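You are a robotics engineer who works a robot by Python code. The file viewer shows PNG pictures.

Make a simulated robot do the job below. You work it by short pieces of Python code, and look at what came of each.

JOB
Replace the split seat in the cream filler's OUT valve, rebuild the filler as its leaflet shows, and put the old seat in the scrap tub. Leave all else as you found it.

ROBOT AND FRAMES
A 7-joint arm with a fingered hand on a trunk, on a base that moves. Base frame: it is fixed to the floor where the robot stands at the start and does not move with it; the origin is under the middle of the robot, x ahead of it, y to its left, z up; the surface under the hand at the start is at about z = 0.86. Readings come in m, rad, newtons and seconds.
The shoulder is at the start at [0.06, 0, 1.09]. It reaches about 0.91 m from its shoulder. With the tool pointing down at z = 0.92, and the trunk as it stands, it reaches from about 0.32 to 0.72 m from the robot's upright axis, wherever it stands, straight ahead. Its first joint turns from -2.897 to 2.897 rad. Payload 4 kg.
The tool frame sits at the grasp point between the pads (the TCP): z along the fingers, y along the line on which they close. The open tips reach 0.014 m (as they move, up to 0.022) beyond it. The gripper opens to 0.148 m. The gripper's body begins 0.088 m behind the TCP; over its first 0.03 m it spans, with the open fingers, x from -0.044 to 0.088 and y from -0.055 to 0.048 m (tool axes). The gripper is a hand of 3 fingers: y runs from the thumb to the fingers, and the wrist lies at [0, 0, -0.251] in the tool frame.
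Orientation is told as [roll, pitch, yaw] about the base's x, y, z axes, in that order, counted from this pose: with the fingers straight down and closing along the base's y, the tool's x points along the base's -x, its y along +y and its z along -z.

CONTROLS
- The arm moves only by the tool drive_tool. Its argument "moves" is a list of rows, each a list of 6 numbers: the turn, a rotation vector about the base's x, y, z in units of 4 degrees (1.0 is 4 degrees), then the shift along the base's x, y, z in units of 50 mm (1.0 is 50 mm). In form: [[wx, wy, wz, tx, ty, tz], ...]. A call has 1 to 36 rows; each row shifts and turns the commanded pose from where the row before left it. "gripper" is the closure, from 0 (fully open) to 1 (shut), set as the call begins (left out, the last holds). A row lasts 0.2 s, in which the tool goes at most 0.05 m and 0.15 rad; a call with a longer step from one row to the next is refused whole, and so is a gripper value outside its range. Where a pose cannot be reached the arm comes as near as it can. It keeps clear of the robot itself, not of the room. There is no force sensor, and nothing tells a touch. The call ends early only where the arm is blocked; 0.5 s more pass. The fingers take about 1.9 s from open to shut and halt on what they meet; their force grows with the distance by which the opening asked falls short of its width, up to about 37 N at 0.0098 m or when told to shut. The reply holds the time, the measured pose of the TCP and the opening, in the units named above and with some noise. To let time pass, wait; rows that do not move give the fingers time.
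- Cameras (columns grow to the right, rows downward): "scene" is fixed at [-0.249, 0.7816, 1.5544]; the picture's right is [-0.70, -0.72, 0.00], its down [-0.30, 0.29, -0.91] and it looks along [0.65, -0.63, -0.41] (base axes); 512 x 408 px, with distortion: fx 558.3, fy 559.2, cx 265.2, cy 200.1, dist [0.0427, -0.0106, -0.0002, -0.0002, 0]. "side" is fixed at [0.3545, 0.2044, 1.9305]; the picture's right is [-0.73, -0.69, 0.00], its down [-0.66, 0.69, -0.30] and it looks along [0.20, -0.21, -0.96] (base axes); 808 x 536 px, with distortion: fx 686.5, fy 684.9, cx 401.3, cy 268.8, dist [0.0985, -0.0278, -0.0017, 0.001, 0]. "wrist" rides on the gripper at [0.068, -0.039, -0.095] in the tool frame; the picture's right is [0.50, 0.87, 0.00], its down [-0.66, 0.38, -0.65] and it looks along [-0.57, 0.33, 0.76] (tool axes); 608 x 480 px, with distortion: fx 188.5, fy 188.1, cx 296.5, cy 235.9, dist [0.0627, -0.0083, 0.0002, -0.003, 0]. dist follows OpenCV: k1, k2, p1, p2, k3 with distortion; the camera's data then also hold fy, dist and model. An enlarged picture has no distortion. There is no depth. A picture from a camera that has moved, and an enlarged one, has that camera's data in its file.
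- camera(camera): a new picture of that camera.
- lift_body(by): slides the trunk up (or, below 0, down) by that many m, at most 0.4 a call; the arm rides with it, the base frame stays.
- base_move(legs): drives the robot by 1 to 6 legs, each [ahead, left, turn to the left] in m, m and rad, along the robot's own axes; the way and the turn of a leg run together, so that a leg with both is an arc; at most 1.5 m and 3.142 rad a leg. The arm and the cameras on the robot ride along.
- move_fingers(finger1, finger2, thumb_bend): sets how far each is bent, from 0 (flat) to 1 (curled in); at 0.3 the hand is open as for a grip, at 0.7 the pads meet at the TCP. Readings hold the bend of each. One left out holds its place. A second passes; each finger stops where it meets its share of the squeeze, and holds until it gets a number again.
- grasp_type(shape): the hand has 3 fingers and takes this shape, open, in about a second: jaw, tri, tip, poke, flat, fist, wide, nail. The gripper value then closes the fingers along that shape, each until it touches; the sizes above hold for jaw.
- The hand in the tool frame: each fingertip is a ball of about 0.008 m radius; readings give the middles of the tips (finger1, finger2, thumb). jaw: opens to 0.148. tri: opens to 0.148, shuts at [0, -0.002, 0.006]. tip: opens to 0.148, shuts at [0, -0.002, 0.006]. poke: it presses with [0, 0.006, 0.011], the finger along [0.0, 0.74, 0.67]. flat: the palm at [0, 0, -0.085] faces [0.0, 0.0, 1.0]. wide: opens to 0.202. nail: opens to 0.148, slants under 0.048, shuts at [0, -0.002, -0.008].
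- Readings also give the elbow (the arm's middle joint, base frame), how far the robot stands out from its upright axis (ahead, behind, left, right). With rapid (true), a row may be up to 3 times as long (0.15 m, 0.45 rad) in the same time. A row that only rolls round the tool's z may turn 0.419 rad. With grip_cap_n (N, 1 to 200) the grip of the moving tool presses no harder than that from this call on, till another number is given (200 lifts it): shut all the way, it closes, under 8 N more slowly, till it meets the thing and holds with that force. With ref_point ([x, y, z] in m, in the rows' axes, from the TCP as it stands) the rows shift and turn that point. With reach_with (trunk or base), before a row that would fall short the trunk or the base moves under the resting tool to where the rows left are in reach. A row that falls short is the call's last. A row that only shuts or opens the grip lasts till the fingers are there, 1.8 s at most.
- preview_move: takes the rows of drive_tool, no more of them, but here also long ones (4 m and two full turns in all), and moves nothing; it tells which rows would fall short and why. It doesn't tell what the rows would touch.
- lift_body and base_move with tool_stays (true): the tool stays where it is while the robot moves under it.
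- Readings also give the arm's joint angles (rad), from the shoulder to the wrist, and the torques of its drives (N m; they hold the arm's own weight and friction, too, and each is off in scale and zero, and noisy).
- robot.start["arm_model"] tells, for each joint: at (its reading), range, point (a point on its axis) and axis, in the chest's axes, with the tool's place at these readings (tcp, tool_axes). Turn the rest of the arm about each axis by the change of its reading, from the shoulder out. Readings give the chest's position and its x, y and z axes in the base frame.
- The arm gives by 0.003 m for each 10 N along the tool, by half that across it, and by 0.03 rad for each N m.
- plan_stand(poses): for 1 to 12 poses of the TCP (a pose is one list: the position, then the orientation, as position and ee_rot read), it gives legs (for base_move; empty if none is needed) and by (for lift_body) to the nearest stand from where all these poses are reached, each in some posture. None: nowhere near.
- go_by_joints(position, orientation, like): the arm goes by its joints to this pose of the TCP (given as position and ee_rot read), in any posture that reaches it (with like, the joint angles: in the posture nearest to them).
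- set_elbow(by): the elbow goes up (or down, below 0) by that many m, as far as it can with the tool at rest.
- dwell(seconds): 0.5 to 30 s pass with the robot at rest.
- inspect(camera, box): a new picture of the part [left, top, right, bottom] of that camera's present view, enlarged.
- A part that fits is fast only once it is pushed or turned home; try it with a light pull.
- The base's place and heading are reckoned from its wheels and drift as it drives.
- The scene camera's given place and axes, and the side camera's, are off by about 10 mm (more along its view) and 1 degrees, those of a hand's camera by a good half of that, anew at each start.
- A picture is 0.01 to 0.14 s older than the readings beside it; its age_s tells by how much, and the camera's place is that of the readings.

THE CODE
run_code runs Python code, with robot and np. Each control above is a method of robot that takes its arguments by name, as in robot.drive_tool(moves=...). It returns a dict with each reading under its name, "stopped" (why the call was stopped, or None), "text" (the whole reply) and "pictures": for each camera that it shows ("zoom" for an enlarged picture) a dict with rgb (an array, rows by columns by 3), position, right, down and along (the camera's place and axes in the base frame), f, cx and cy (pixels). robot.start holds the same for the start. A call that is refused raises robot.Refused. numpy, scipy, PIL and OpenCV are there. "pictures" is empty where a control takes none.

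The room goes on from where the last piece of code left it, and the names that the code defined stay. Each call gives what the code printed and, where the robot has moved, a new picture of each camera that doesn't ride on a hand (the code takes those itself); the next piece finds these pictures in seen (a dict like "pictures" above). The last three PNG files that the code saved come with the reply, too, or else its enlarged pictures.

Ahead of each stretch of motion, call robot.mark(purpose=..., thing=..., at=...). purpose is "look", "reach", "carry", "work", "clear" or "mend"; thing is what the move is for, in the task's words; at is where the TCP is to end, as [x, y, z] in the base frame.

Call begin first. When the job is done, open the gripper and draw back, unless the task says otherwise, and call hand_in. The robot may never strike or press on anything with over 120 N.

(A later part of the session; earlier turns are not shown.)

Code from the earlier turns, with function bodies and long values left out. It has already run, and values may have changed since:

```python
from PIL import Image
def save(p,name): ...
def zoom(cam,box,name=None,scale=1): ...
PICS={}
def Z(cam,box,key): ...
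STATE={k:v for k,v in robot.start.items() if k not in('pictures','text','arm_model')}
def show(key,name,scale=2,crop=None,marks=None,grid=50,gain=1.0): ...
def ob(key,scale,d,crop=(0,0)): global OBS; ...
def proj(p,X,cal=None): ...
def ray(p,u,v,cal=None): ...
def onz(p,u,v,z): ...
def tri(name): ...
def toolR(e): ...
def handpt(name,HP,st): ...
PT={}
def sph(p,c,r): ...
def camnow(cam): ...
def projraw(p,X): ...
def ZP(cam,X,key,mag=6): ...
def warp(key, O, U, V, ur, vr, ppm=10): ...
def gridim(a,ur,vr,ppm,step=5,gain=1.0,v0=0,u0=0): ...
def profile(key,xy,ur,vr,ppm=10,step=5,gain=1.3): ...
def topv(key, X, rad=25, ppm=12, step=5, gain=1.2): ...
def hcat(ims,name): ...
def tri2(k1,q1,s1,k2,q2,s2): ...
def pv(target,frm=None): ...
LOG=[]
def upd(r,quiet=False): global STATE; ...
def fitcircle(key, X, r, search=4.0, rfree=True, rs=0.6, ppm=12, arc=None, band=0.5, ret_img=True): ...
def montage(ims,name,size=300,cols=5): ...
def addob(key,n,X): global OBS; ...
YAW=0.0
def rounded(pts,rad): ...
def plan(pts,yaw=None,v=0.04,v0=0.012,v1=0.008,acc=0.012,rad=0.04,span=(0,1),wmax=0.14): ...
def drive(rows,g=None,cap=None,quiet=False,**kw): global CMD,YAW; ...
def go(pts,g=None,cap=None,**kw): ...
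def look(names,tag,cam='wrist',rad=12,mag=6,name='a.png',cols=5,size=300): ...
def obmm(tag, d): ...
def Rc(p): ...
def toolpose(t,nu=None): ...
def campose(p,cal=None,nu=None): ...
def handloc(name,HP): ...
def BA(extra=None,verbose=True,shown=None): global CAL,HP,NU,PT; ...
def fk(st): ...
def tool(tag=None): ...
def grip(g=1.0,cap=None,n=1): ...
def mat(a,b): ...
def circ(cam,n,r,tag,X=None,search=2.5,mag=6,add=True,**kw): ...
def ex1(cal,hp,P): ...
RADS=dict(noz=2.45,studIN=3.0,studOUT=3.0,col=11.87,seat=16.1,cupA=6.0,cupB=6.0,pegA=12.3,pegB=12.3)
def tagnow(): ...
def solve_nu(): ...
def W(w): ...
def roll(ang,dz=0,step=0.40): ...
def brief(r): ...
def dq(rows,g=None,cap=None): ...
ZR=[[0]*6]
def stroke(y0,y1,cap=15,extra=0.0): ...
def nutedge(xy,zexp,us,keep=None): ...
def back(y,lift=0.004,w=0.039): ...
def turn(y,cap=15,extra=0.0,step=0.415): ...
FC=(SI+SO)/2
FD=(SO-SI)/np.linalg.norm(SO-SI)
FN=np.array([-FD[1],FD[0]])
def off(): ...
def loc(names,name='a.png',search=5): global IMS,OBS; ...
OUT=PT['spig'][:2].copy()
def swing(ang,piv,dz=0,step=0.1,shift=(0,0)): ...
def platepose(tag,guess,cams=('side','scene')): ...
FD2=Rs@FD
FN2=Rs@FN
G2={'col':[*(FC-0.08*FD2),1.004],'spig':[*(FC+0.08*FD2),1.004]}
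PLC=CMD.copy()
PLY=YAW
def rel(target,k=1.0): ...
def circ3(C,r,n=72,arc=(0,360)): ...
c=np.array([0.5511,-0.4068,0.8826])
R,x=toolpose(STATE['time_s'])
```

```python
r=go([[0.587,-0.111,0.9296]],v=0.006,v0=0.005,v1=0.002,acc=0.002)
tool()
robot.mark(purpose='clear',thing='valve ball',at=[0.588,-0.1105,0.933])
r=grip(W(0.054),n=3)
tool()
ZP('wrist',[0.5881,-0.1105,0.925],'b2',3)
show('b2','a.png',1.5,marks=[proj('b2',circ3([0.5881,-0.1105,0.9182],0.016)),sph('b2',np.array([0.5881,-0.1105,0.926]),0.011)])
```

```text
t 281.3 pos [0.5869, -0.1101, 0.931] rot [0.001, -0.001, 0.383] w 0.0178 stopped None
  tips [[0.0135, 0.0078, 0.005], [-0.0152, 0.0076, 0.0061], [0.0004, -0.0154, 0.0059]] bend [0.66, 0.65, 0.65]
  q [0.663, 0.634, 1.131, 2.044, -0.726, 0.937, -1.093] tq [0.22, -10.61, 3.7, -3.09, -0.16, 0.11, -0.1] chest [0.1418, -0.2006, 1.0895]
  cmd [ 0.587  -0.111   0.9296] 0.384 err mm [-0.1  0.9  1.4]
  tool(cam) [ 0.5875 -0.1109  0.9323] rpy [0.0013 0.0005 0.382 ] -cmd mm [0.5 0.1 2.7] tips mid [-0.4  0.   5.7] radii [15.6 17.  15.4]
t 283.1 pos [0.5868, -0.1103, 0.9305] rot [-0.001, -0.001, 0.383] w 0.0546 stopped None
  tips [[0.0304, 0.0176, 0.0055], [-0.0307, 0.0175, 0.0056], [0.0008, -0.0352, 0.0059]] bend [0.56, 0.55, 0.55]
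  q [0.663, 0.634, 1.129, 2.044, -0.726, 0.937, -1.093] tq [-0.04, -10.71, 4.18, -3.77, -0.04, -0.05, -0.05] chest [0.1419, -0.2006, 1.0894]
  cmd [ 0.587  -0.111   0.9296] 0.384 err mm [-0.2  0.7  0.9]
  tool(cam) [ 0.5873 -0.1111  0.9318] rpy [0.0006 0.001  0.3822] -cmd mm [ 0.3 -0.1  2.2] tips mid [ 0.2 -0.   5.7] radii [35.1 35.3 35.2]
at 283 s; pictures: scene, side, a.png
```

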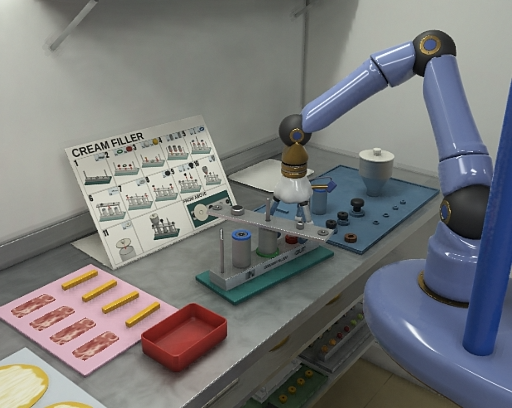

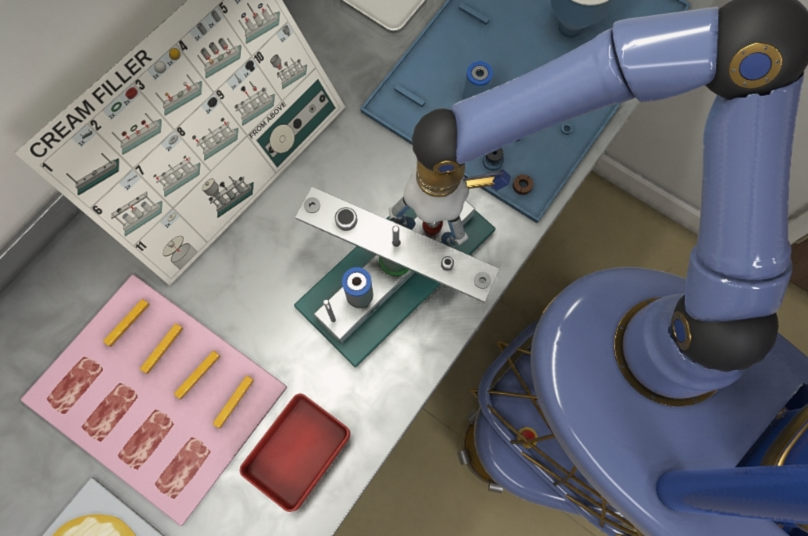

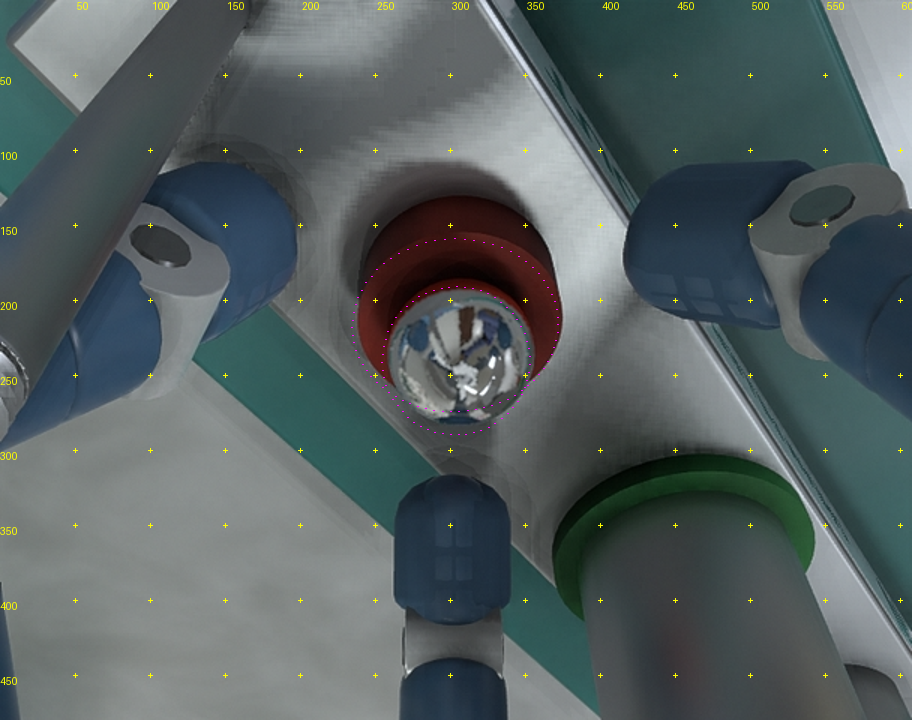

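```python
IMS=[]
Xb=np.array([0.7035,-0.3465,0.9438])
tg=tagnow()
C1=circ('side','bdm',21,tg+'d',X=Xb,search=5,add=False)
C2=circ('scene','bdm',21,tg+'s',X=Xb,search=5,add=False)
montage(IMS,'b.png',300,5)
robot.mark(purpose='reach',thing='OUT valve body',at=[0.703,-0.347,0.927])
r=go([[0.587,-0.111,1.045],[0.62,-0.20,1.045],[C1[0]-0.001,C1[1]-0.0005,1.02],[C1[0]-0.001,C1[1]-0.0005,0.968]],rad=0.03,v0=0.008,v1=0.008)
loc(['pegA','pegB'],name='c.png')
IMS=[]
C3=circ('wrist','bdm',21,tagnow()+'w',X=C1,search=5,mag=3,add=False)
montage(IMS,'a.png',400,5)
```

```text
w283.1_dbdm [ 0.705  -0.3463  0.9438] d mm [1.52 0.16] r 20.98 inl 0.98
w283.1_sbdm [ 0.706  -0.3448  0.9438] d mm [2.49 1.69] r 21.64 inl 0.21
t 286.3 pos [0.7043, -0.3463, 0.9695] rot [0.001, -0.001, 0.383] w 0.0545 stopped None
  tips [[0.0304, 0.0176, 0.0055], [-0.0307, 0.0175, 0.0056], [0.0008, -0.0352, 0.0059]] bend [0.56, 0.55, 0.55]
  q [0.925, 0.894, 1.098, 1.464, -0.808, 1.281, -1.702] tq [0.37, -16.37, 5.94, -3.41, -0.11, -0.15, -0.04] chest [0.1406, -0.2019, 1.0903]
  cmd [ 0.704  -0.3468  0.968 ] 0.384 err mm [0.3 0.5 1.5]
   pegA d mm [ 0.53 -1.25] r 12.12 inl 0.53
   pegB d mm [4.01 2.  ] r 12.26 inl 0.3
  TRUE [ 0.7058 -0.3452  0.9699] rpy [0.0021 0.0019 0.3832] -cmd mm [1.83 1.64 1.95] nu [0. 0. 0. 0. 0. 0.] res []
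w286.3_wbdm [ 0.7042 -0.3464  0.9438] d mm [-0.8  -0.02] r 20.75 inl 0.92
at 286 s; pictures: scene, side, b.png, c.png, a.png
```

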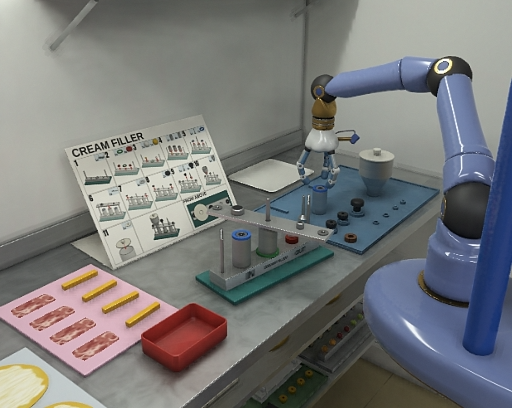

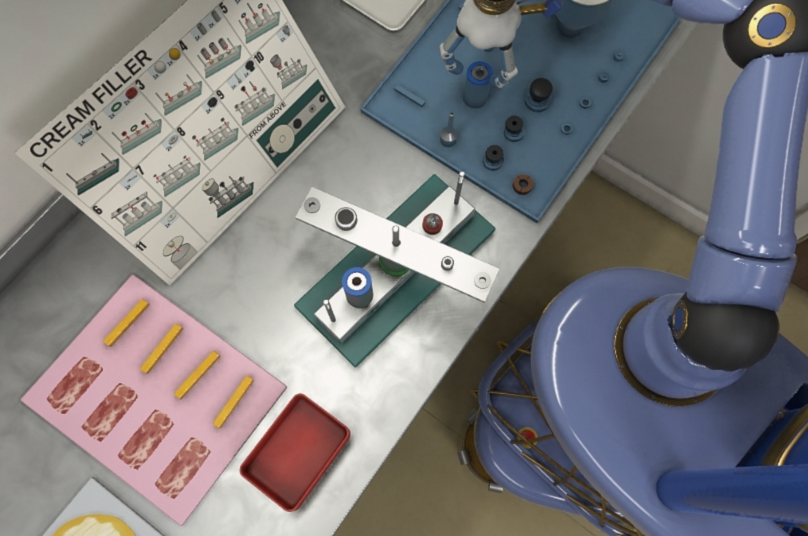

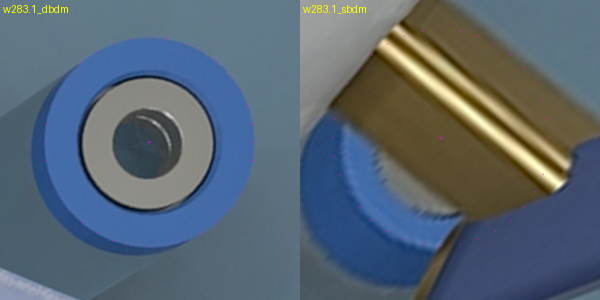

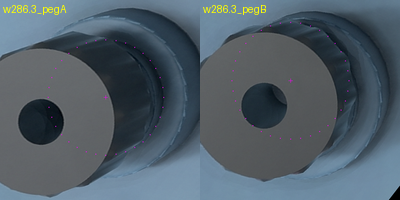

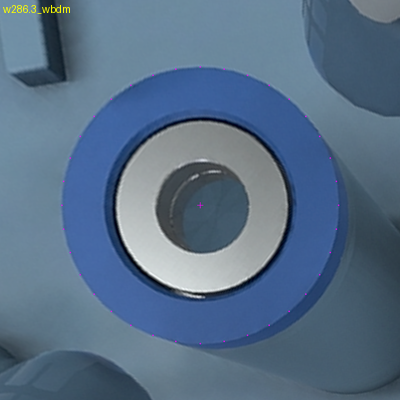

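```python
r=go([[0.7027,-0.3476,0.955],[0.7027,-0.3476,0.9245]],v=0.015,v0=0.008,v1=0.004,acc=0.005,rad=0.005)
r=grip(1.0,20,n=3)
R,x=tool()
IMS=[]
C3=circ('wrist','bdm',21,tagnow()+'w',X=C1,search=5,mag=2,add=False)
print('body top rel. TCP mm',np.round((C3-x)*1000,1))
montage(IMS,'a.png',400,5)
```

```text
t 287.7 pos [0.7014, -0.3475, 0.9254] rot [-0.001, -0.001, 0.383] w 0.0545 stopped None
  tips [[0.0304, 0.0176, 0.0055], [-0.0307, 0.0175, 0.0056], [0.0008, -0.0352, 0.0059]] bend [0.56, 0.55, 0.55]
  q [0.916, 0.937, 1.045, 1.518, -0.85, 1.189, -1.674] tq [0.31, -16.45, 5.8, -2.95, -0.08, -0.11, -0.04] chest [0.1405, -0.2018, 1.0903]
  cmd [ 0.7027 -0.3476  0.9245] 0.384 err mm [-1.3  0.1  0.9]
t 289.2 pos [0.7017, -0.3477, 0.9251] rot [0.001, -0.001, 0.381] w 0.0381 stopped None
  tips [[0.021, 0.0125, 0.0052], [-0.0228, 0.0129, 0.0054], [-0.0001, -0.0258, 0.0049]] bend [0.61, 0.6, 0.6]
  q [0.916, 0.939, 1.045, 1.518, -0.85, 1.189, -1.674] tq [-0.01, -16.36, 5.76, -3.39, -0.08, -0.02, -0.03] chest [0.1406, -0.2019, 1.0902]
  cmd [ 0.7027 -0.3476  0.9245] 0.384 err mm [-1.  -0.1  0.6]
  tool(cam) [ 0.7029 -0.3466  0.927 ] rpy [-0.0004  0.0015  0.3816] -cmd mm [0.2 1.  2.5] tips mid [-0.6 -0.1  5.2] radii [24.4 26.2 25.8]
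w289.2_wbdm [ 0.7037 -0.3462  0.9438] d mm [-1.28  0.1 ] r 20.91 inl 0.94
body top rel. TCP mm [ 0.9  0.3 16.8]
at 289 s; pictures: scene, side, a.png
```

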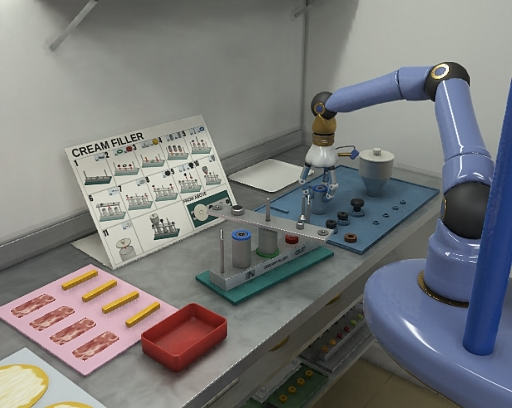

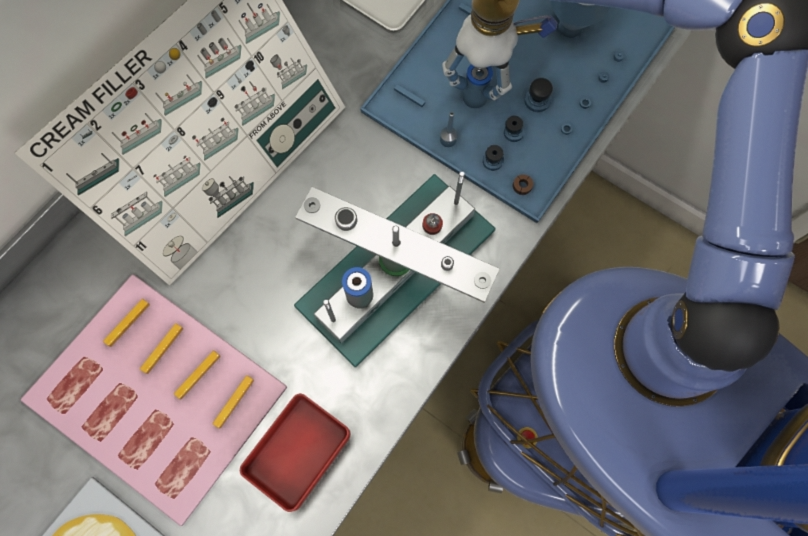

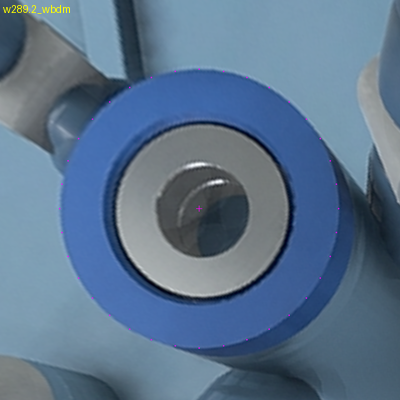

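```python
robot.mark(purpose='carry',thing='OUT valve body',at=[0.588,-0.1105,0.965])
r=go([[0.7027,-0.3476,1.04],[0.655,-0.115,1.04],[0.5862,-0.1112,1.035],[0.5862,-0.1112,1.0]],rad=0.03,v0=0.008,v1=0.005,v=0.035)
x=loc(['studOUT'],name=None)
IMS=[]
C3=circ('wrist','bdm',21,tagnow()+'w',X=x+[0.0005,0,0.0168],search=5,mag=2,add=False)
print('body top rel. TCP mm',np.round((C3-x)*1000,1),'vs OUT',np.round((C3[:2]-OUT[:2])*1000,1))
ZP('wrist',[0.5881,-0.1105,0.94],'b2',3)
show('b2','a.png',1.5,marks=[proj('b2',circ3([0.5881,-0.1105,0.9182],0.016)),proj('b2',circ3([*C3[:2],x[2]-0.0585],0.021))])
ZP('scene',[0.5881,-0.1105,0.96],'b2s',6); ZP('side',[0.5881,-0.1105,0.94],'b2d',6)
hcat([profile('b2s',OUT[:2],(-35,35),(895,1025),6),Image.fromarray(PICS['b2d']['rgb'])],'b.png')
```

```text
t 292.7 pos [0.5855, -0.1104, 1.0013] rot [-0.001, -0.001, 0.381] w 0.0372 stopped None
  tips [[0.021, 0.0125, 0.0052], [-0.0222, 0.0141, 0.0046], [0.0001, -0.0247, 0.0051]] bend [0.61, 0.6, 0.6]
  q [0.782, 0.538, 1.293, 1.963, -0.586, 1.094, -1.19] tq [0.4, -10.13, 4.83, -5.02, -0.02, -0.02, -0.07] chest [0.1406, -0.2017, 1.0898]
  cmd [ 0.5862 -0.1112  1.    ] 0.384 err mm [-0.7  0.8  1.3]
   studOUT d mm [-0.35  1.12] r 2.98 inl 0.88
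  TRUE [ 0.5873 -0.1105  1.0034] rpy [0.0006 0.0033 0.3823] -cmd mm [1.14 0.68 3.38] nu [ 0.   0.   0.   0.3 -1.1  0.1] res [-0.1 -0.1]
w292.7_wbdm [ 0.588  -0.1097  1.0202] d mm [0.19 0.79] r 20.85 inl 0.92
body top rel. TCP mm [ 0.7  0.8 16.8] vs OUT [-0.   0.8]
at 293 s; pictures: scene, side, a.png, b.png
```

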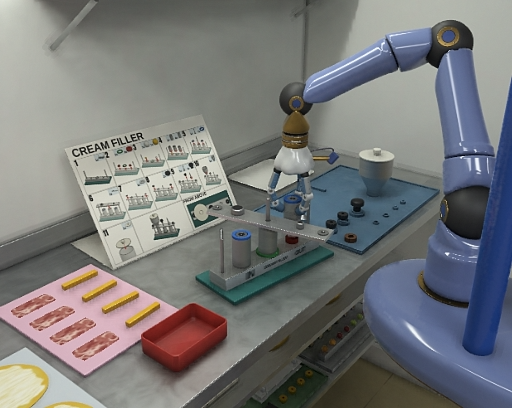

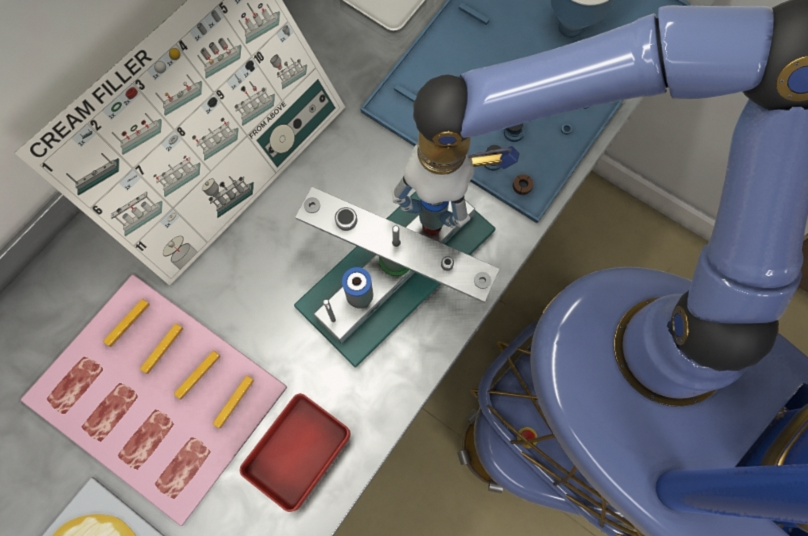

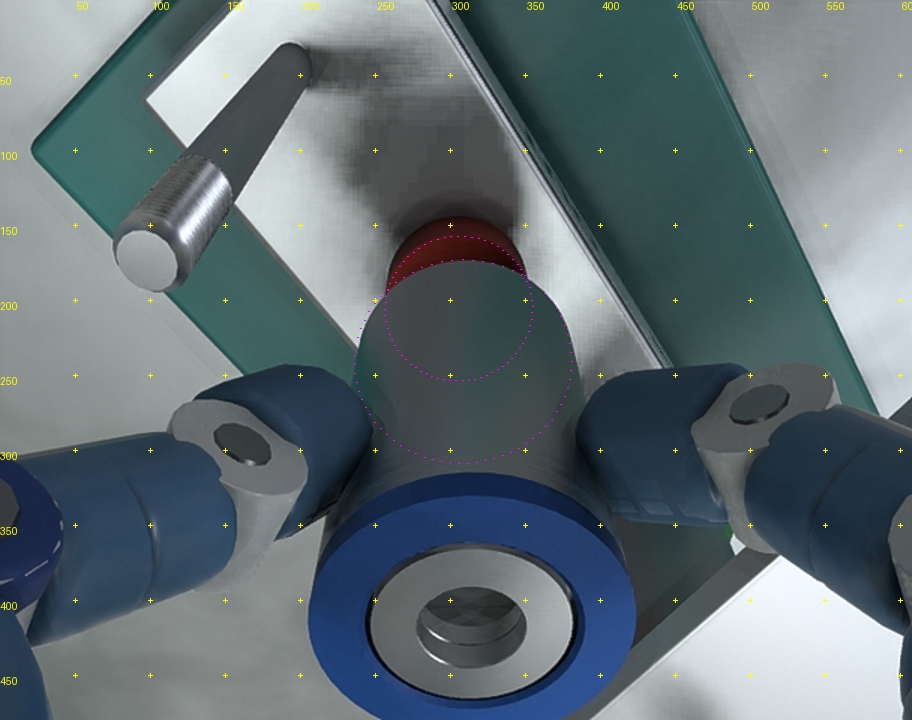

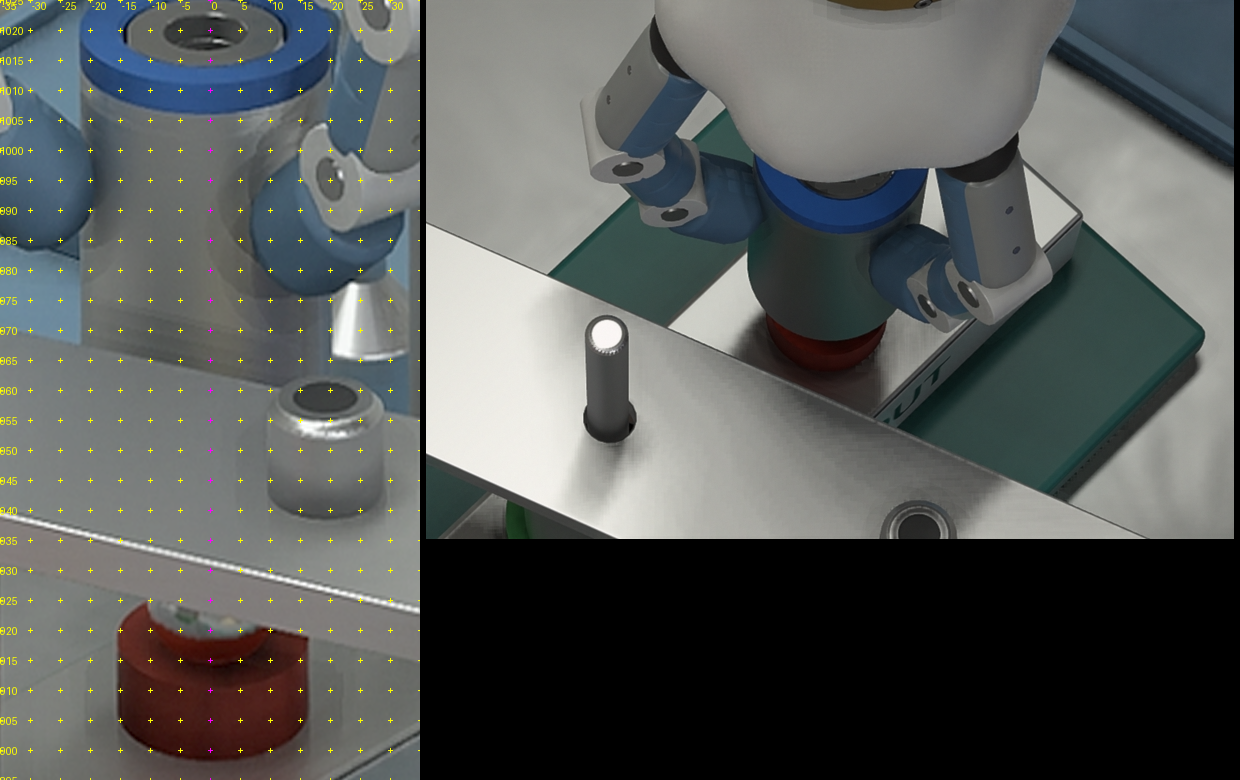

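```python
r=go([[0.5859,-0.1119,0.994],[0.5859,-0.1119,0.977]],v=0.008,v0=0.004,v1=0.003,acc=0.003,rad=0.003)
x=loc(['studOUT'],name=None)
IMS=[]
C3=circ('wrist','bdm',21,tagnow()+'w',X=x+[0.0005,0,0.0168],search=5,mag=2,add=False)
print('body top rel. TCP mm',np.round((C3-x)*1000,1),'vs OUT',np.round((C3[:2]-OUT[:2])*1000,1))
ZP('wrist',[0.5881,-0.1105,0.92],'b2',4)
show('b2','a.png',1.5,marks=[proj('b2',circ3([0.5881,-0.1105,0.9062],0.016)),proj('b2',circ3([*C3[:2],x[2]-0.0585],0.021))])
ZP('scene',[0.5881,-0.1105,0.95],'b2s',6); ZP('side',[0.5881,-0.1105,0.94],'b2d',6)
hcat([profile('b2s',OUT[:2],(-35,35),(895,1005),7),Image.fromarray(PICS['b2d']['rgb'])],'b.png')
```

```text
t 294.0 pos [0.5857, -0.1109, 0.9786] rot [-0.001, -0.001, 0.383] w 0.0372 stopped None
  tips [[0.021, 0.0125, 0.0052], [-0.0222, 0.0141, 0.0046], [0.0001, -0.0247, 0.0051]] bend [0.61, 0.6, 0.6]
  q [0.747, 0.565, 1.243, 1.997, -0.628, 1.04, -1.162] tq [0.53, -10.88, 4.73, -4.38, -0.03, -0.07, -0.06] chest [0.1407, -0.2017, 1.0898]
  cmd [ 0.5859 -0.1119  0.977 ] 0.384 err mm [-0.2  1.   1.6]
   studOUT d mm [0.27 1.14] r 2.98 inl 0.89
  TRUE [ 0.5873 -0.1112  0.9803] rpy [0.0016 0.0022 0.3819] -cmd mm [1.38 0.69 3.32] nu [ 0.1 -0.  -0.  -0.1 -1.1 -0.2] res [-0.1 -0.1]
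w294_wbdm [ 0.588  -0.1104  0.9971] d mm [0.22 0.84] r 20.89 inl 0.88
body top rel. TCP mm [ 0.7  0.8 16.8] vs OUT [-0.1  0.2]
at 294 s; pictures: scene, side, a.png, b.png
```

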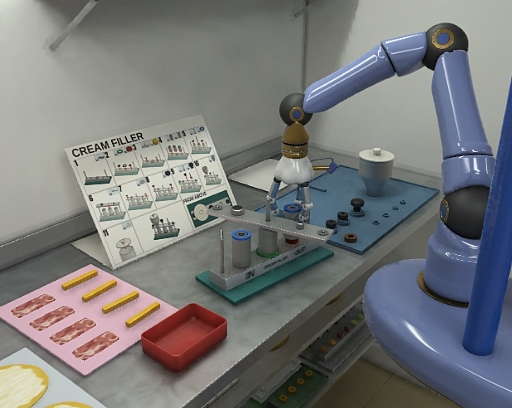

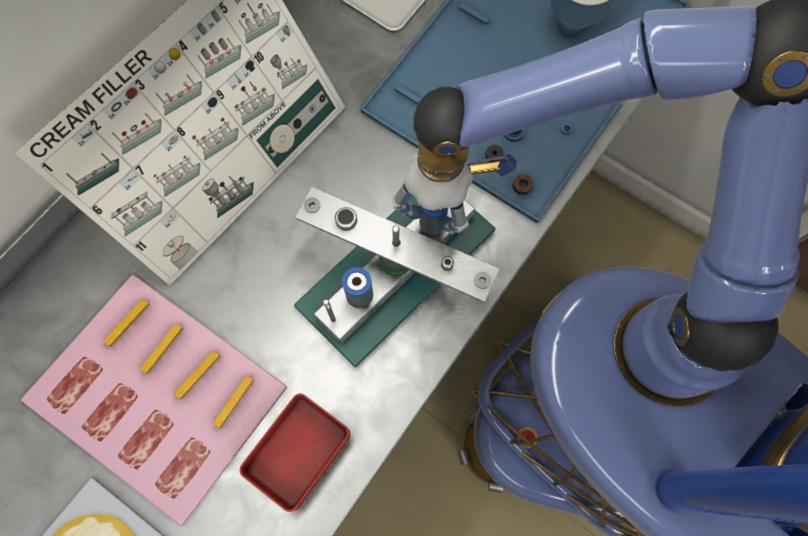

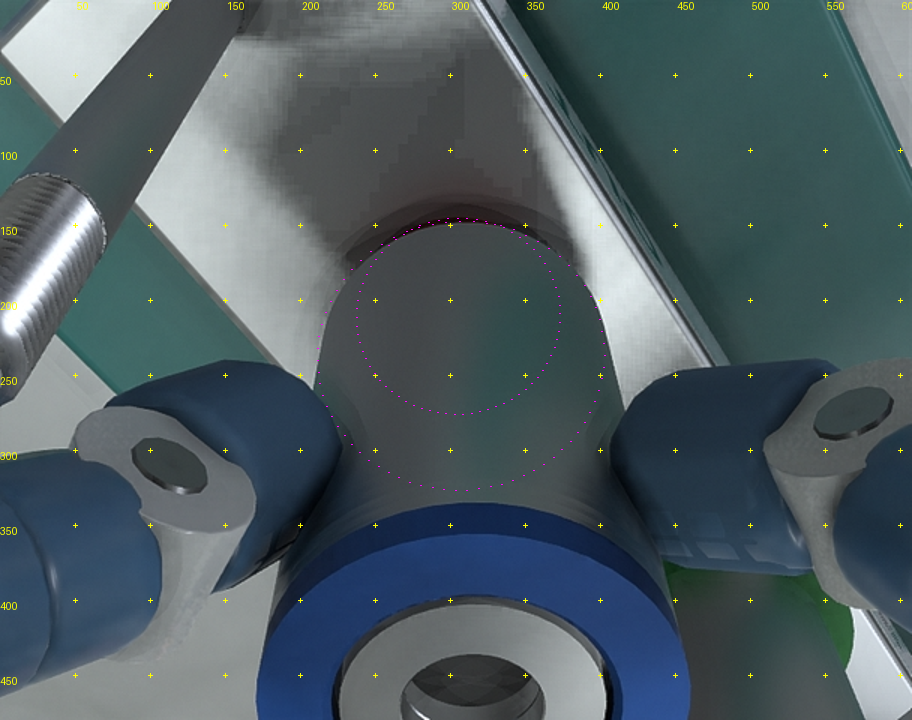

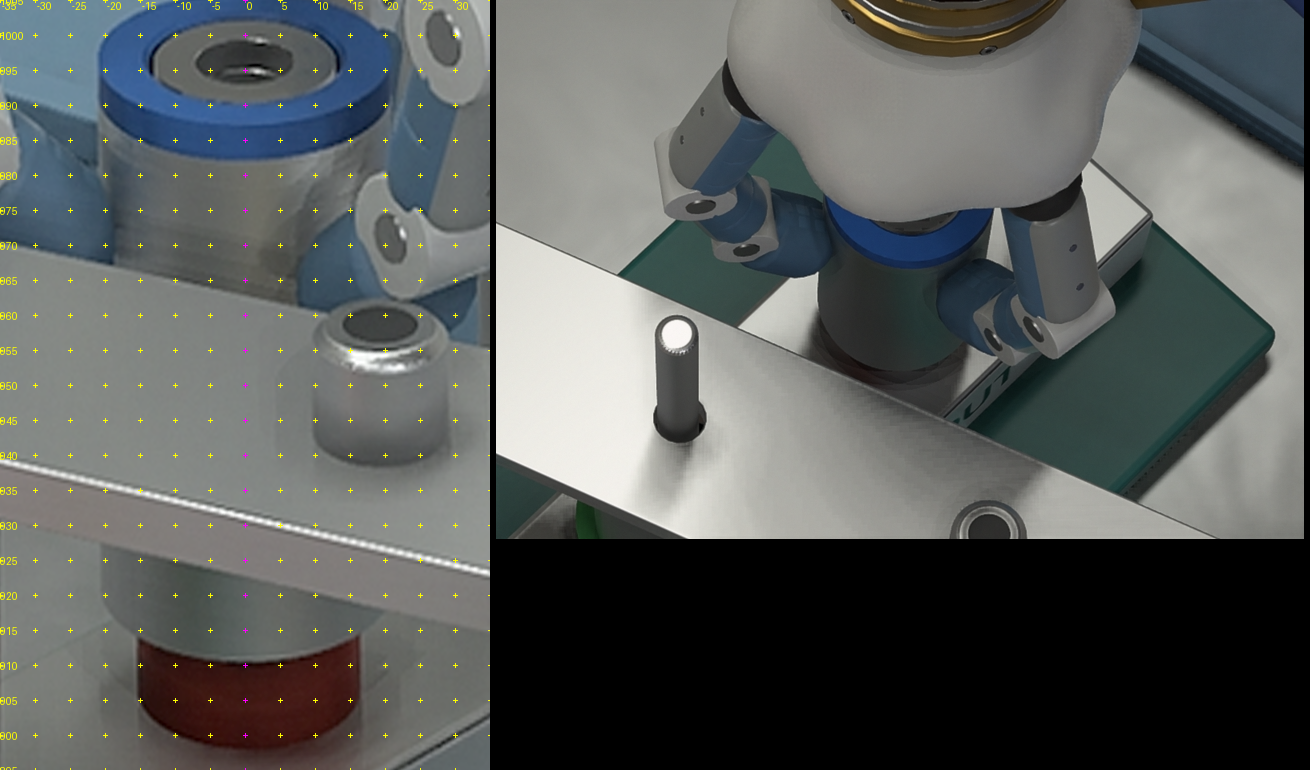

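```python
r=go([[0.5859,-0.1119,0.9605]],v=0.004,v0=0.003,v1=0.002,acc=0.002)
x=loc(['studOUT'],name=None)
IMS=[]
C3=circ('wrist','bdm',21,tagnow()+'w',X=x+[0.0005,0,0.0168],search=5,mag=2,add=False)
print('body top rel. TCP mm',np.round((C3-x)*1000,1),'vs OUT',np.round((C3[:2]-OUT[:2])*1000,1))
ZP('scene',[0.5881,-0.1105,0.95],'b2s',6); ZP('side',[0.5881,-0.1105,0.94],'b2d',6)
show('b2s','a.png',2,marks=[proj('b2s',circ3([*OUT[:2],0.9062],0.021)),proj('b2s',circ3([*OUT[:2],0.9813],0.021))])
hcat([profile('b2s',OUT[:2],(-35,35),(890,1000),7),Image.fromarray(PICS['b2d']['rgb'])],'b.png')
```

```text
t 295.3 pos [0.586, -0.1121, 0.9638] rot [0.001, -0.001, 0.381] w 0.0372 stopped None
  tips [[0.021, 0.0125, 0.0052], [-0.0222, 0.0141, 0.0046], [0.0001, -0.0247, 0.0051]] bend [0.61, 0.6, 0.6]
  q [0.73, 0.599, 1.223, 2.016, -0.672, 1.014, -1.127] tq [0.13, -10.46, 4.16, -4.01, -0.06, 0.05, -0.1] chest [0.1403, -0.1998, 1.0893]
  cmd [ 0.5859 -0.1119  0.9605] 0.384 err mm [ 0.1 -0.2  3.3]
   studOUT d mm [-1.07  0.07] r 2.95 inl 0.78
  TRUE [ 0.5875 -0.1114  0.9649] rpy [0.0015 0.0018 0.3819] -cmd mm [1.58 0.47 4.44] nu [-0.   0.1  0.1  0.6 -0.1  0.5] res [-0.1  0.1]
w295.3_wbdm [ 0.5882 -0.1105  0.9817] d mm [0.19 0.94] r 20.94 inl 0.91
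body top rel. TCP mm [ 0.7  0.9 16.8] vs OUT [0.1 0. ]
at 295 s; pictures: scene, side, a.png, b.png
```

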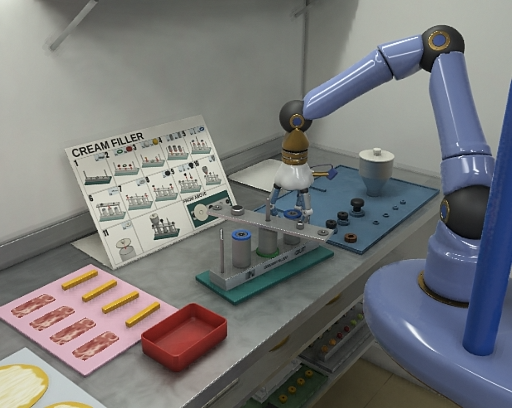

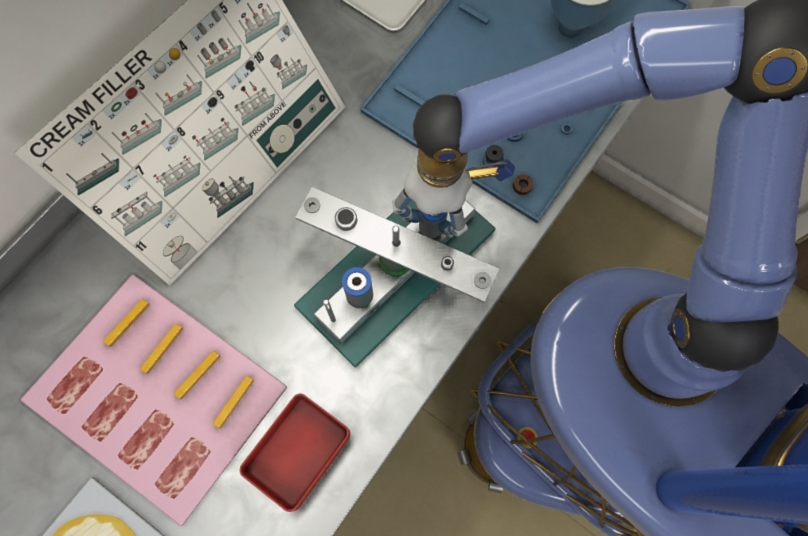

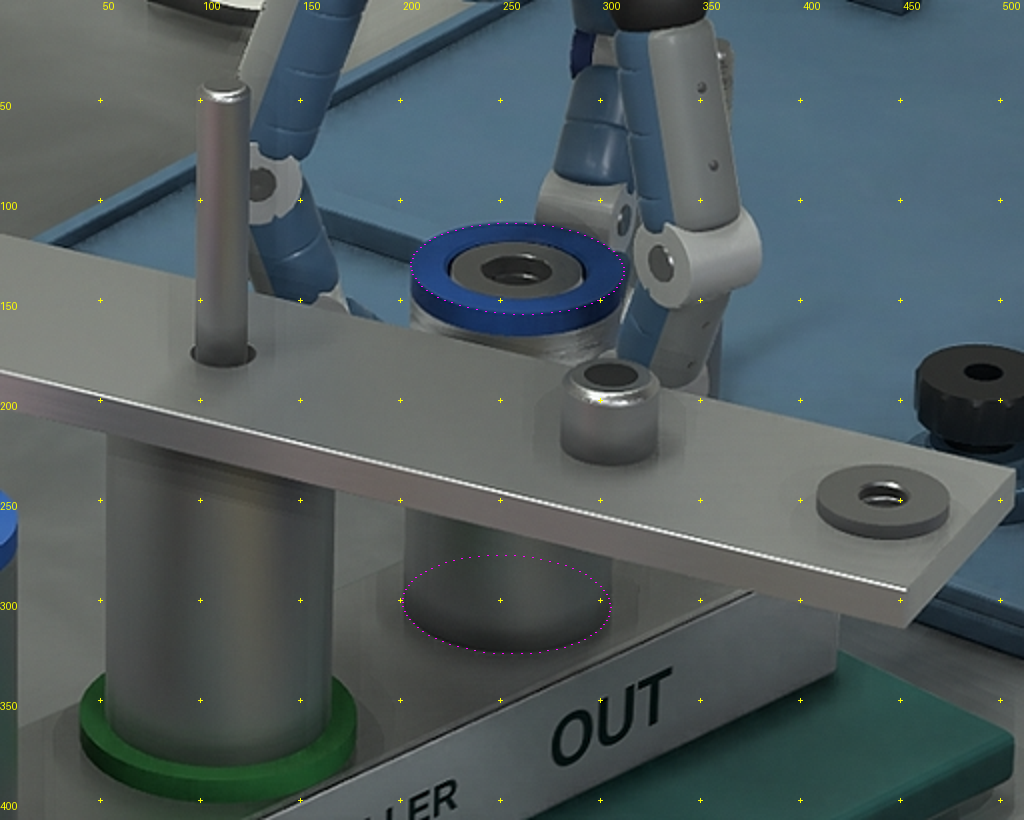

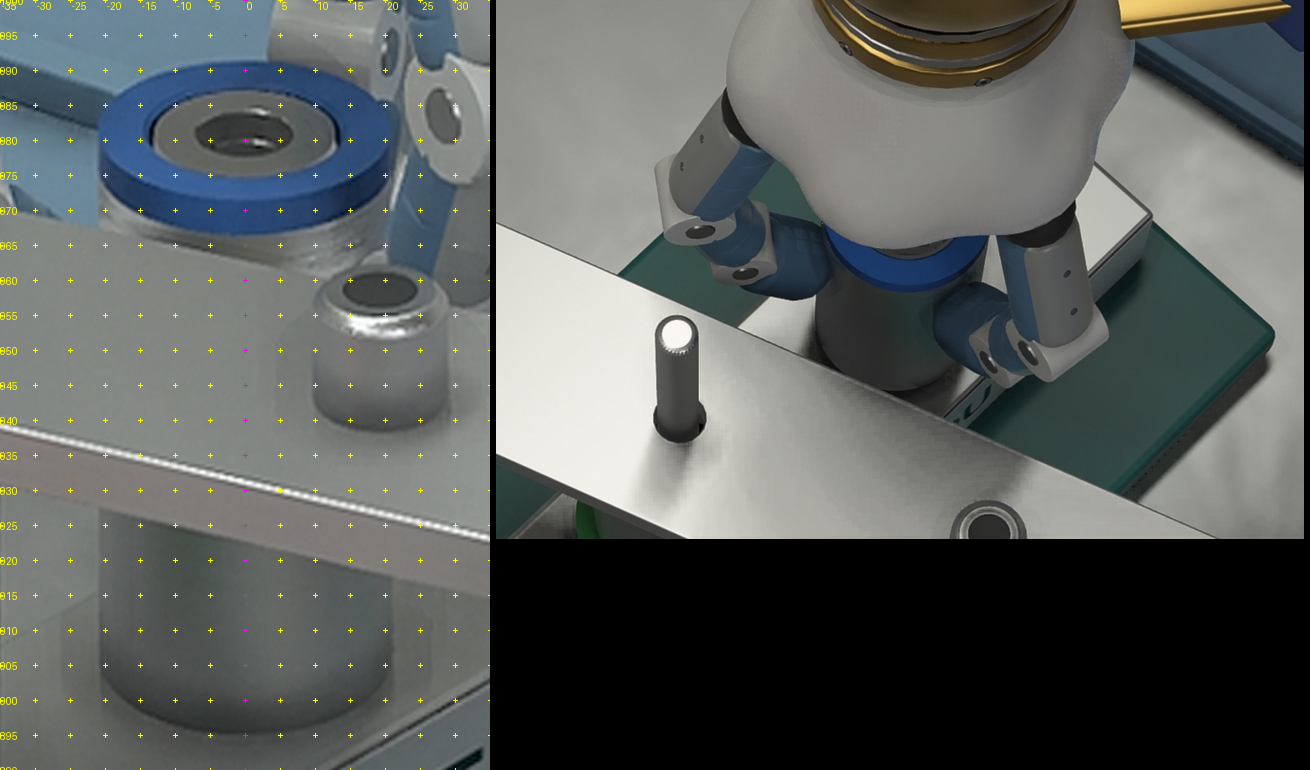

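```python
print([ (j['range']) for j in robot.start['arm_model']['joints']] if 'joints' in robot.start['arm_model'] else robot.start['arm_model'])
for s in LOG:
    if 186<s['time_s']<205: print(s['time_s'],s['position'],s['ee_rot'],s['joint angles'],s.get('cmd'),s.get('yaw'))
IMS=[]
a=-1.2276; Rz=np.array([[np.cos(a),-np.sin(a)],[np.sin(a),np.cos(a)]])
gs={n:np.r_[FC+Rz@(PT[n][:2]-FC)+[-0.0009,0.0005],1.004] for n in('col','spig')}
PP=platepose(tagnow()+'pp',gs)
montage(IMS,'a.png',250,4)
print(FD,FN,FD2,FN2,G2,PLC,PLY)
rows=[[0,0,0,0,0,2.0],[0,0,(0.333-YAW)/np.radians(4),0,0.09/0.05,0],[0,0,0,0,0,-1.5],[0,0,0,0,0,0.9],[0,0,1.2276/np.radians(4),-0.1,-0.2,0],[0,0,0,0,0,-0.9]]
print(robot.preview_move(moves=rows)['text'])
```

```text
{'at': [0.57561, 0.0569, 0.4845, 1.11212, -0.02793, 1.97833, -1.67325], 'range': [[-2.86234, 2.86234], [-1.46608, 2.05949], [-2.56563, 2.56563], [0.03491, 2.56563], [-2.86234, 2.86234], [-2.00713, 2.00713], [-3.00197, 3.00197]], 'point': [[0.06, -0.0001, -0.1617], [0.06, -0.0001, 0.0002], [0.0648, -0.0032, 0.101], [0.1123, -0.0138, 0.3344], [0.1923, -0.0232, 0.409], [0.3931, -0.044, 0.4963], [0.3931, -0.0439, 0.4263]], 'axis': [[0.0, 0.0001, -1.0], [0.5444, 0.8388, 0.0001], [0.0477, -0.031, 0.9984], [0.0917, 0.9954, 0.0265], [0.9129, -0.0947, 0.3969], [0.1028, 0.9947, 0.001], [0.0007, 0.0009, -1.0]], 'slides': [False, False, False, False, False, False, False], 'tcp': [0.3933, -0.0438, 0.2456], 'tool_axes': [[-1.0, 0.0005, -0.0007], [0.0005, 1.0, 0.0009], [0.0007, 0.0009, -1.0]]}
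187.0 [0.6005, -0.0315, 1.0076] [-0.001, 0.0, -1.586] [0.346, 0.478, 0.967, 1.813, -0.443, 1.084, 0.796] [ 0.6002 -0.0309  1.0045] -1.5873002118521597
188.0 [0.6, -0.0316, 0.9871] [-0.001, 0.0, -1.586] [0.34, 0.513, 0.962, 1.841, -0.485, 1.044, 0.829] [ 0.6002 -0.0309  0.985 ] -1.5873002118521597
189.3 [0.5989, -0.0314, 0.9871] [-0.002, 0.0, -1.586] [0.34, 0.515, 0.962, 1.84, -0.485, 1.044, 0.829] [ 0.6002 -0.0309  0.985 ] -1.5873002118521597
189.9 [0.6, -0.0311, 0.9877] [-0.001, 0.0, -1.586] [0.34, 0.513, 0.963, 1.84, -0.483, 1.045, 0.827] None None
190.4 [0.5999, -0.0311, 0.9873] [-0.002, 0.0, -1.586] [0.34, 0.515, 0.962, 1.84, -0.483, 1.045, 0.827] None None
191.9 [0.6002, -0.0312, 0.9873] [-0.001, 0.0, -1.586] [0.34, 0.513, 0.962, 1.841, -0.485, 1.044, 0.829] [ 0.6002 -0.0309  0.985 ] -1.5873002118521597
193.0 [0.5989, -0.0312, 0.9871] [-0.002, 0.0, -1.586] [0.342, 0.513, 0.963, 1.841, -0.483, 1.045, 0.827] None None
193.5 [0.5989, -0.0312, 0.9872] [-0.002, 0.0, -1.586] [0.342, 0.513, 0.963, 1.841, -0.483, 1.045, 0.827] None None
194.8 [0.5985, -0.0314, 1.0003] [-0.001, 0.0, -1.586] [0.351, 0.492, 0.976, 1.824, -0.463, 1.072, 0.81] [ 0.6002 -0.0309  1.    ] -1.5873002118521597
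196.2 [0.5988, -0.0311, 1.019] [0.001, 0.0, -1.586] [0.365, 0.463, 0.991, 1.798, -0.431, 1.114, 0.787] [ 0.5992 -0.0309  1.016 ] -1.5873002118521597
197.2 [0.5984, -0.0311, 1.0321] [0.001, 0.0, -1.586] [0.374, 0.443, 1.002, 1.778, -0.41, 1.145, 0.773] [ 0.5982 -0.0309  1.029 ] -1.5873002118521597
202.1 [0.59, -0.0386, 0.9896] [0.005, 0.003, -2.812] [0.204, 0.393, 0.737, 1.883, -0.319, 0.983, 1.913] [ 0.5908 -0.0385  0.9865] -2.80903068824819
202.8 [0.5908, -0.0384, 0.9891] [0.004, 0.002, -2.812] [0.202, 0.394, 0.737, 1.883, -0.319, 0.981, 1.913] [ 0.5908 -0.0385  0.9865] -2.80903068824819
204.2 [0.5914, -0.0389, 1.033] [0.004, 0.003, -2.812] [0.227, 0.328, 0.754, 1.815, -0.253, 1.093, 1.857] [ 0.5908 -0.0385  1.03  ] -2.80903068824819
   col [ 0.6642 -0.0042  1.0035] vs home mm [ 73.6 -53.7   0. ] miss 0.09
   spig [ 0.5127 -0.0555  1.0038] vs home mm [-75.4  55.    0.2] miss 0.04
   centre-FC mm [-0.88  0.45] lift 0.1 yaw -1.2277 tilt 0.0019
[-0.0167 -0.9999] [ 0.9999 -0.0167] [-0.9453 -0.3263] [ 0.3263 -0.9453] {'col': [np.float64(0.6649621406811222), np.float64(-0.004246627535405525), 1.004], 'spig': [np.float64(0.5137181701609147), np.float64(-0.056450663598554815), 1.004]} [ 0.5908 -0.0385  0.9865] -2.80903068824819
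every row is in reach
fingertips at the last pose, as now bent (base frame): [[0.567, -0.052, 0.982], [0.567, -0.009, 0.983], [0.606, -0.032, 0.982]]
at 295 s; pictures: scene, side, a.png
```

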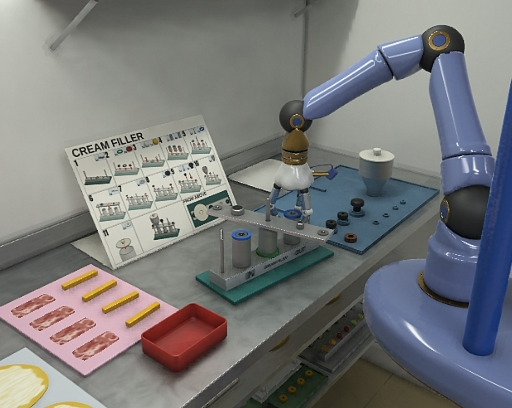

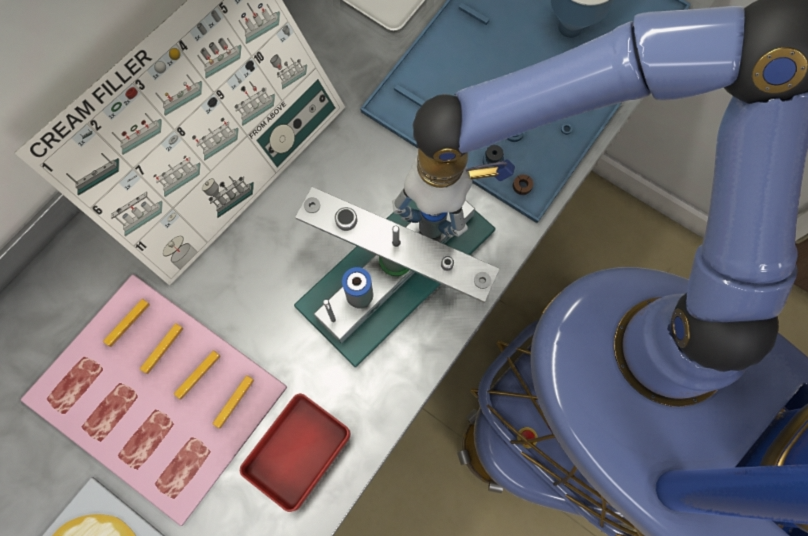

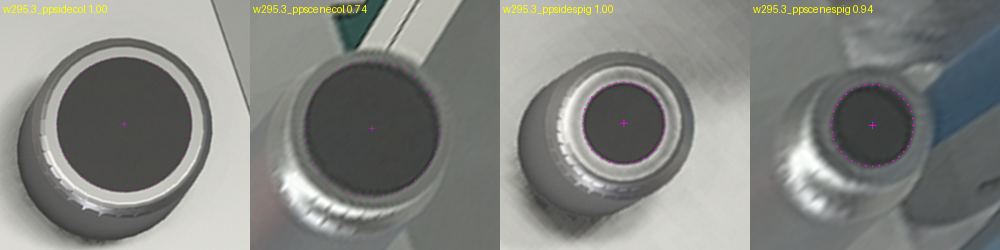

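```python
robot.mark(purpose='clear',thing='OUT valve body',at=[0.587,-0.111,1.03])
r=drive(ZR+ZR+plan([[0.5859,-0.1119,1.03]],v=0.025,v0=0.006,v1=0.02),g=W(0.054))
YP=1.5543-1.2277
PC=(PP['col']+PP['spig'])[:2]/2; nF=np.array([np.cos(YP+np.pi/2),np.sin(YP+np.pi/2)])
TP=np.r_[PC+0.0103*nF,0.9885]; print(TP)
robot.mark(purpose='reach',thing='top plate',at=[float(v) for v in TP])
c=TP-[0.0013,0.0007,0.003]
r=go([[0.5855,-0.09,1.036],[c[0],c[1],1.036],[c[0],c[1],1.008]],g=W(0.088),cap=18,yaw=YP,v=0.02,v0=0.015,v1=0.006,rad=0.02)
PT['col2']=PP['col']; PT['spig2']=PP['spig']; RADS['col2']=11.87; RADS['spig2']=4.95
x=loc(['col2','spig2','studIN'],name='b.png')
print('target - true mm',np.round((TP-x)*1000,1))
p=camnow('wrist'); show(p,'a.png',1.6)
```

```text
t 297.9 pos [0.5861, -0.1106, 1.0321] rot [-0.001, -0.003, 0.383] w 0.0559 stopped None
  tips [[0.0301, 0.0181, 0.0053], [-0.0305, 0.0181, 0.0059], [0.0, -0.0351, 0.0048]] bend [0.56, 0.55, 0.55]
  q [0.833, 0.504, 1.358, 1.918, -0.539, 1.164, -1.229] tq [-0.85, -8.11, 3.63, -4.63, -0.11, 0.05, -0.04] chest [0.1402, -0.1997, 1.0892]
  cmd [ 0.5859 -0.1119  1.03  ] 0.384 err mm [0.2 1.3 2.1]
[ 0.5852 -0.0201  0.9885]
t 299.6 pos [0.5841, -0.0194, 1.0101] rot [0.001, -0.003, 0.324] w 0.087 stopped None
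  tips [[0.0443, 0.0253, 0.0056], [-0.0441, 0.0261, 0.0061], [0.0003, -0.0516, 0.0049]] bend [0.47, 0.47, 0.46]
  q [0.475, 0.572, 1.218, 1.854, -0.595, 1.141, -0.939] tq [0.33, -10.58, 4.79, -4.22, -0.01, -0.05, -0.03] chest [0.1403, -0.1997, 1.0897]
  cmd [ 0.5839 -0.0208  1.008 ] 0.327 err mm [0.2 1.4 2.1]
   col2 d mm [-0.4   0.18] r 11.89 inl 1.0
   spig2 d mm [0.29 1.22] r 4.93 inl 1.0
   studIN d mm [ 0.58 -0.44] r 2.96 inl 0.83
  TRUE [ 0.5847 -0.0205  1.0105] rpy [-0.0003 -0.002   0.3281] -cmd mm [0.8  0.31 2.46] nu [ 0.5 -0.6  3.4 -0.4 -1.   0.6] res [ 0.   0.2 -0.9 -0.2  1.  -0. ]
target - true mm [  0.5   0.4 -22. ]
at 300 s; pictures: scene, side, b.png, a.png
```

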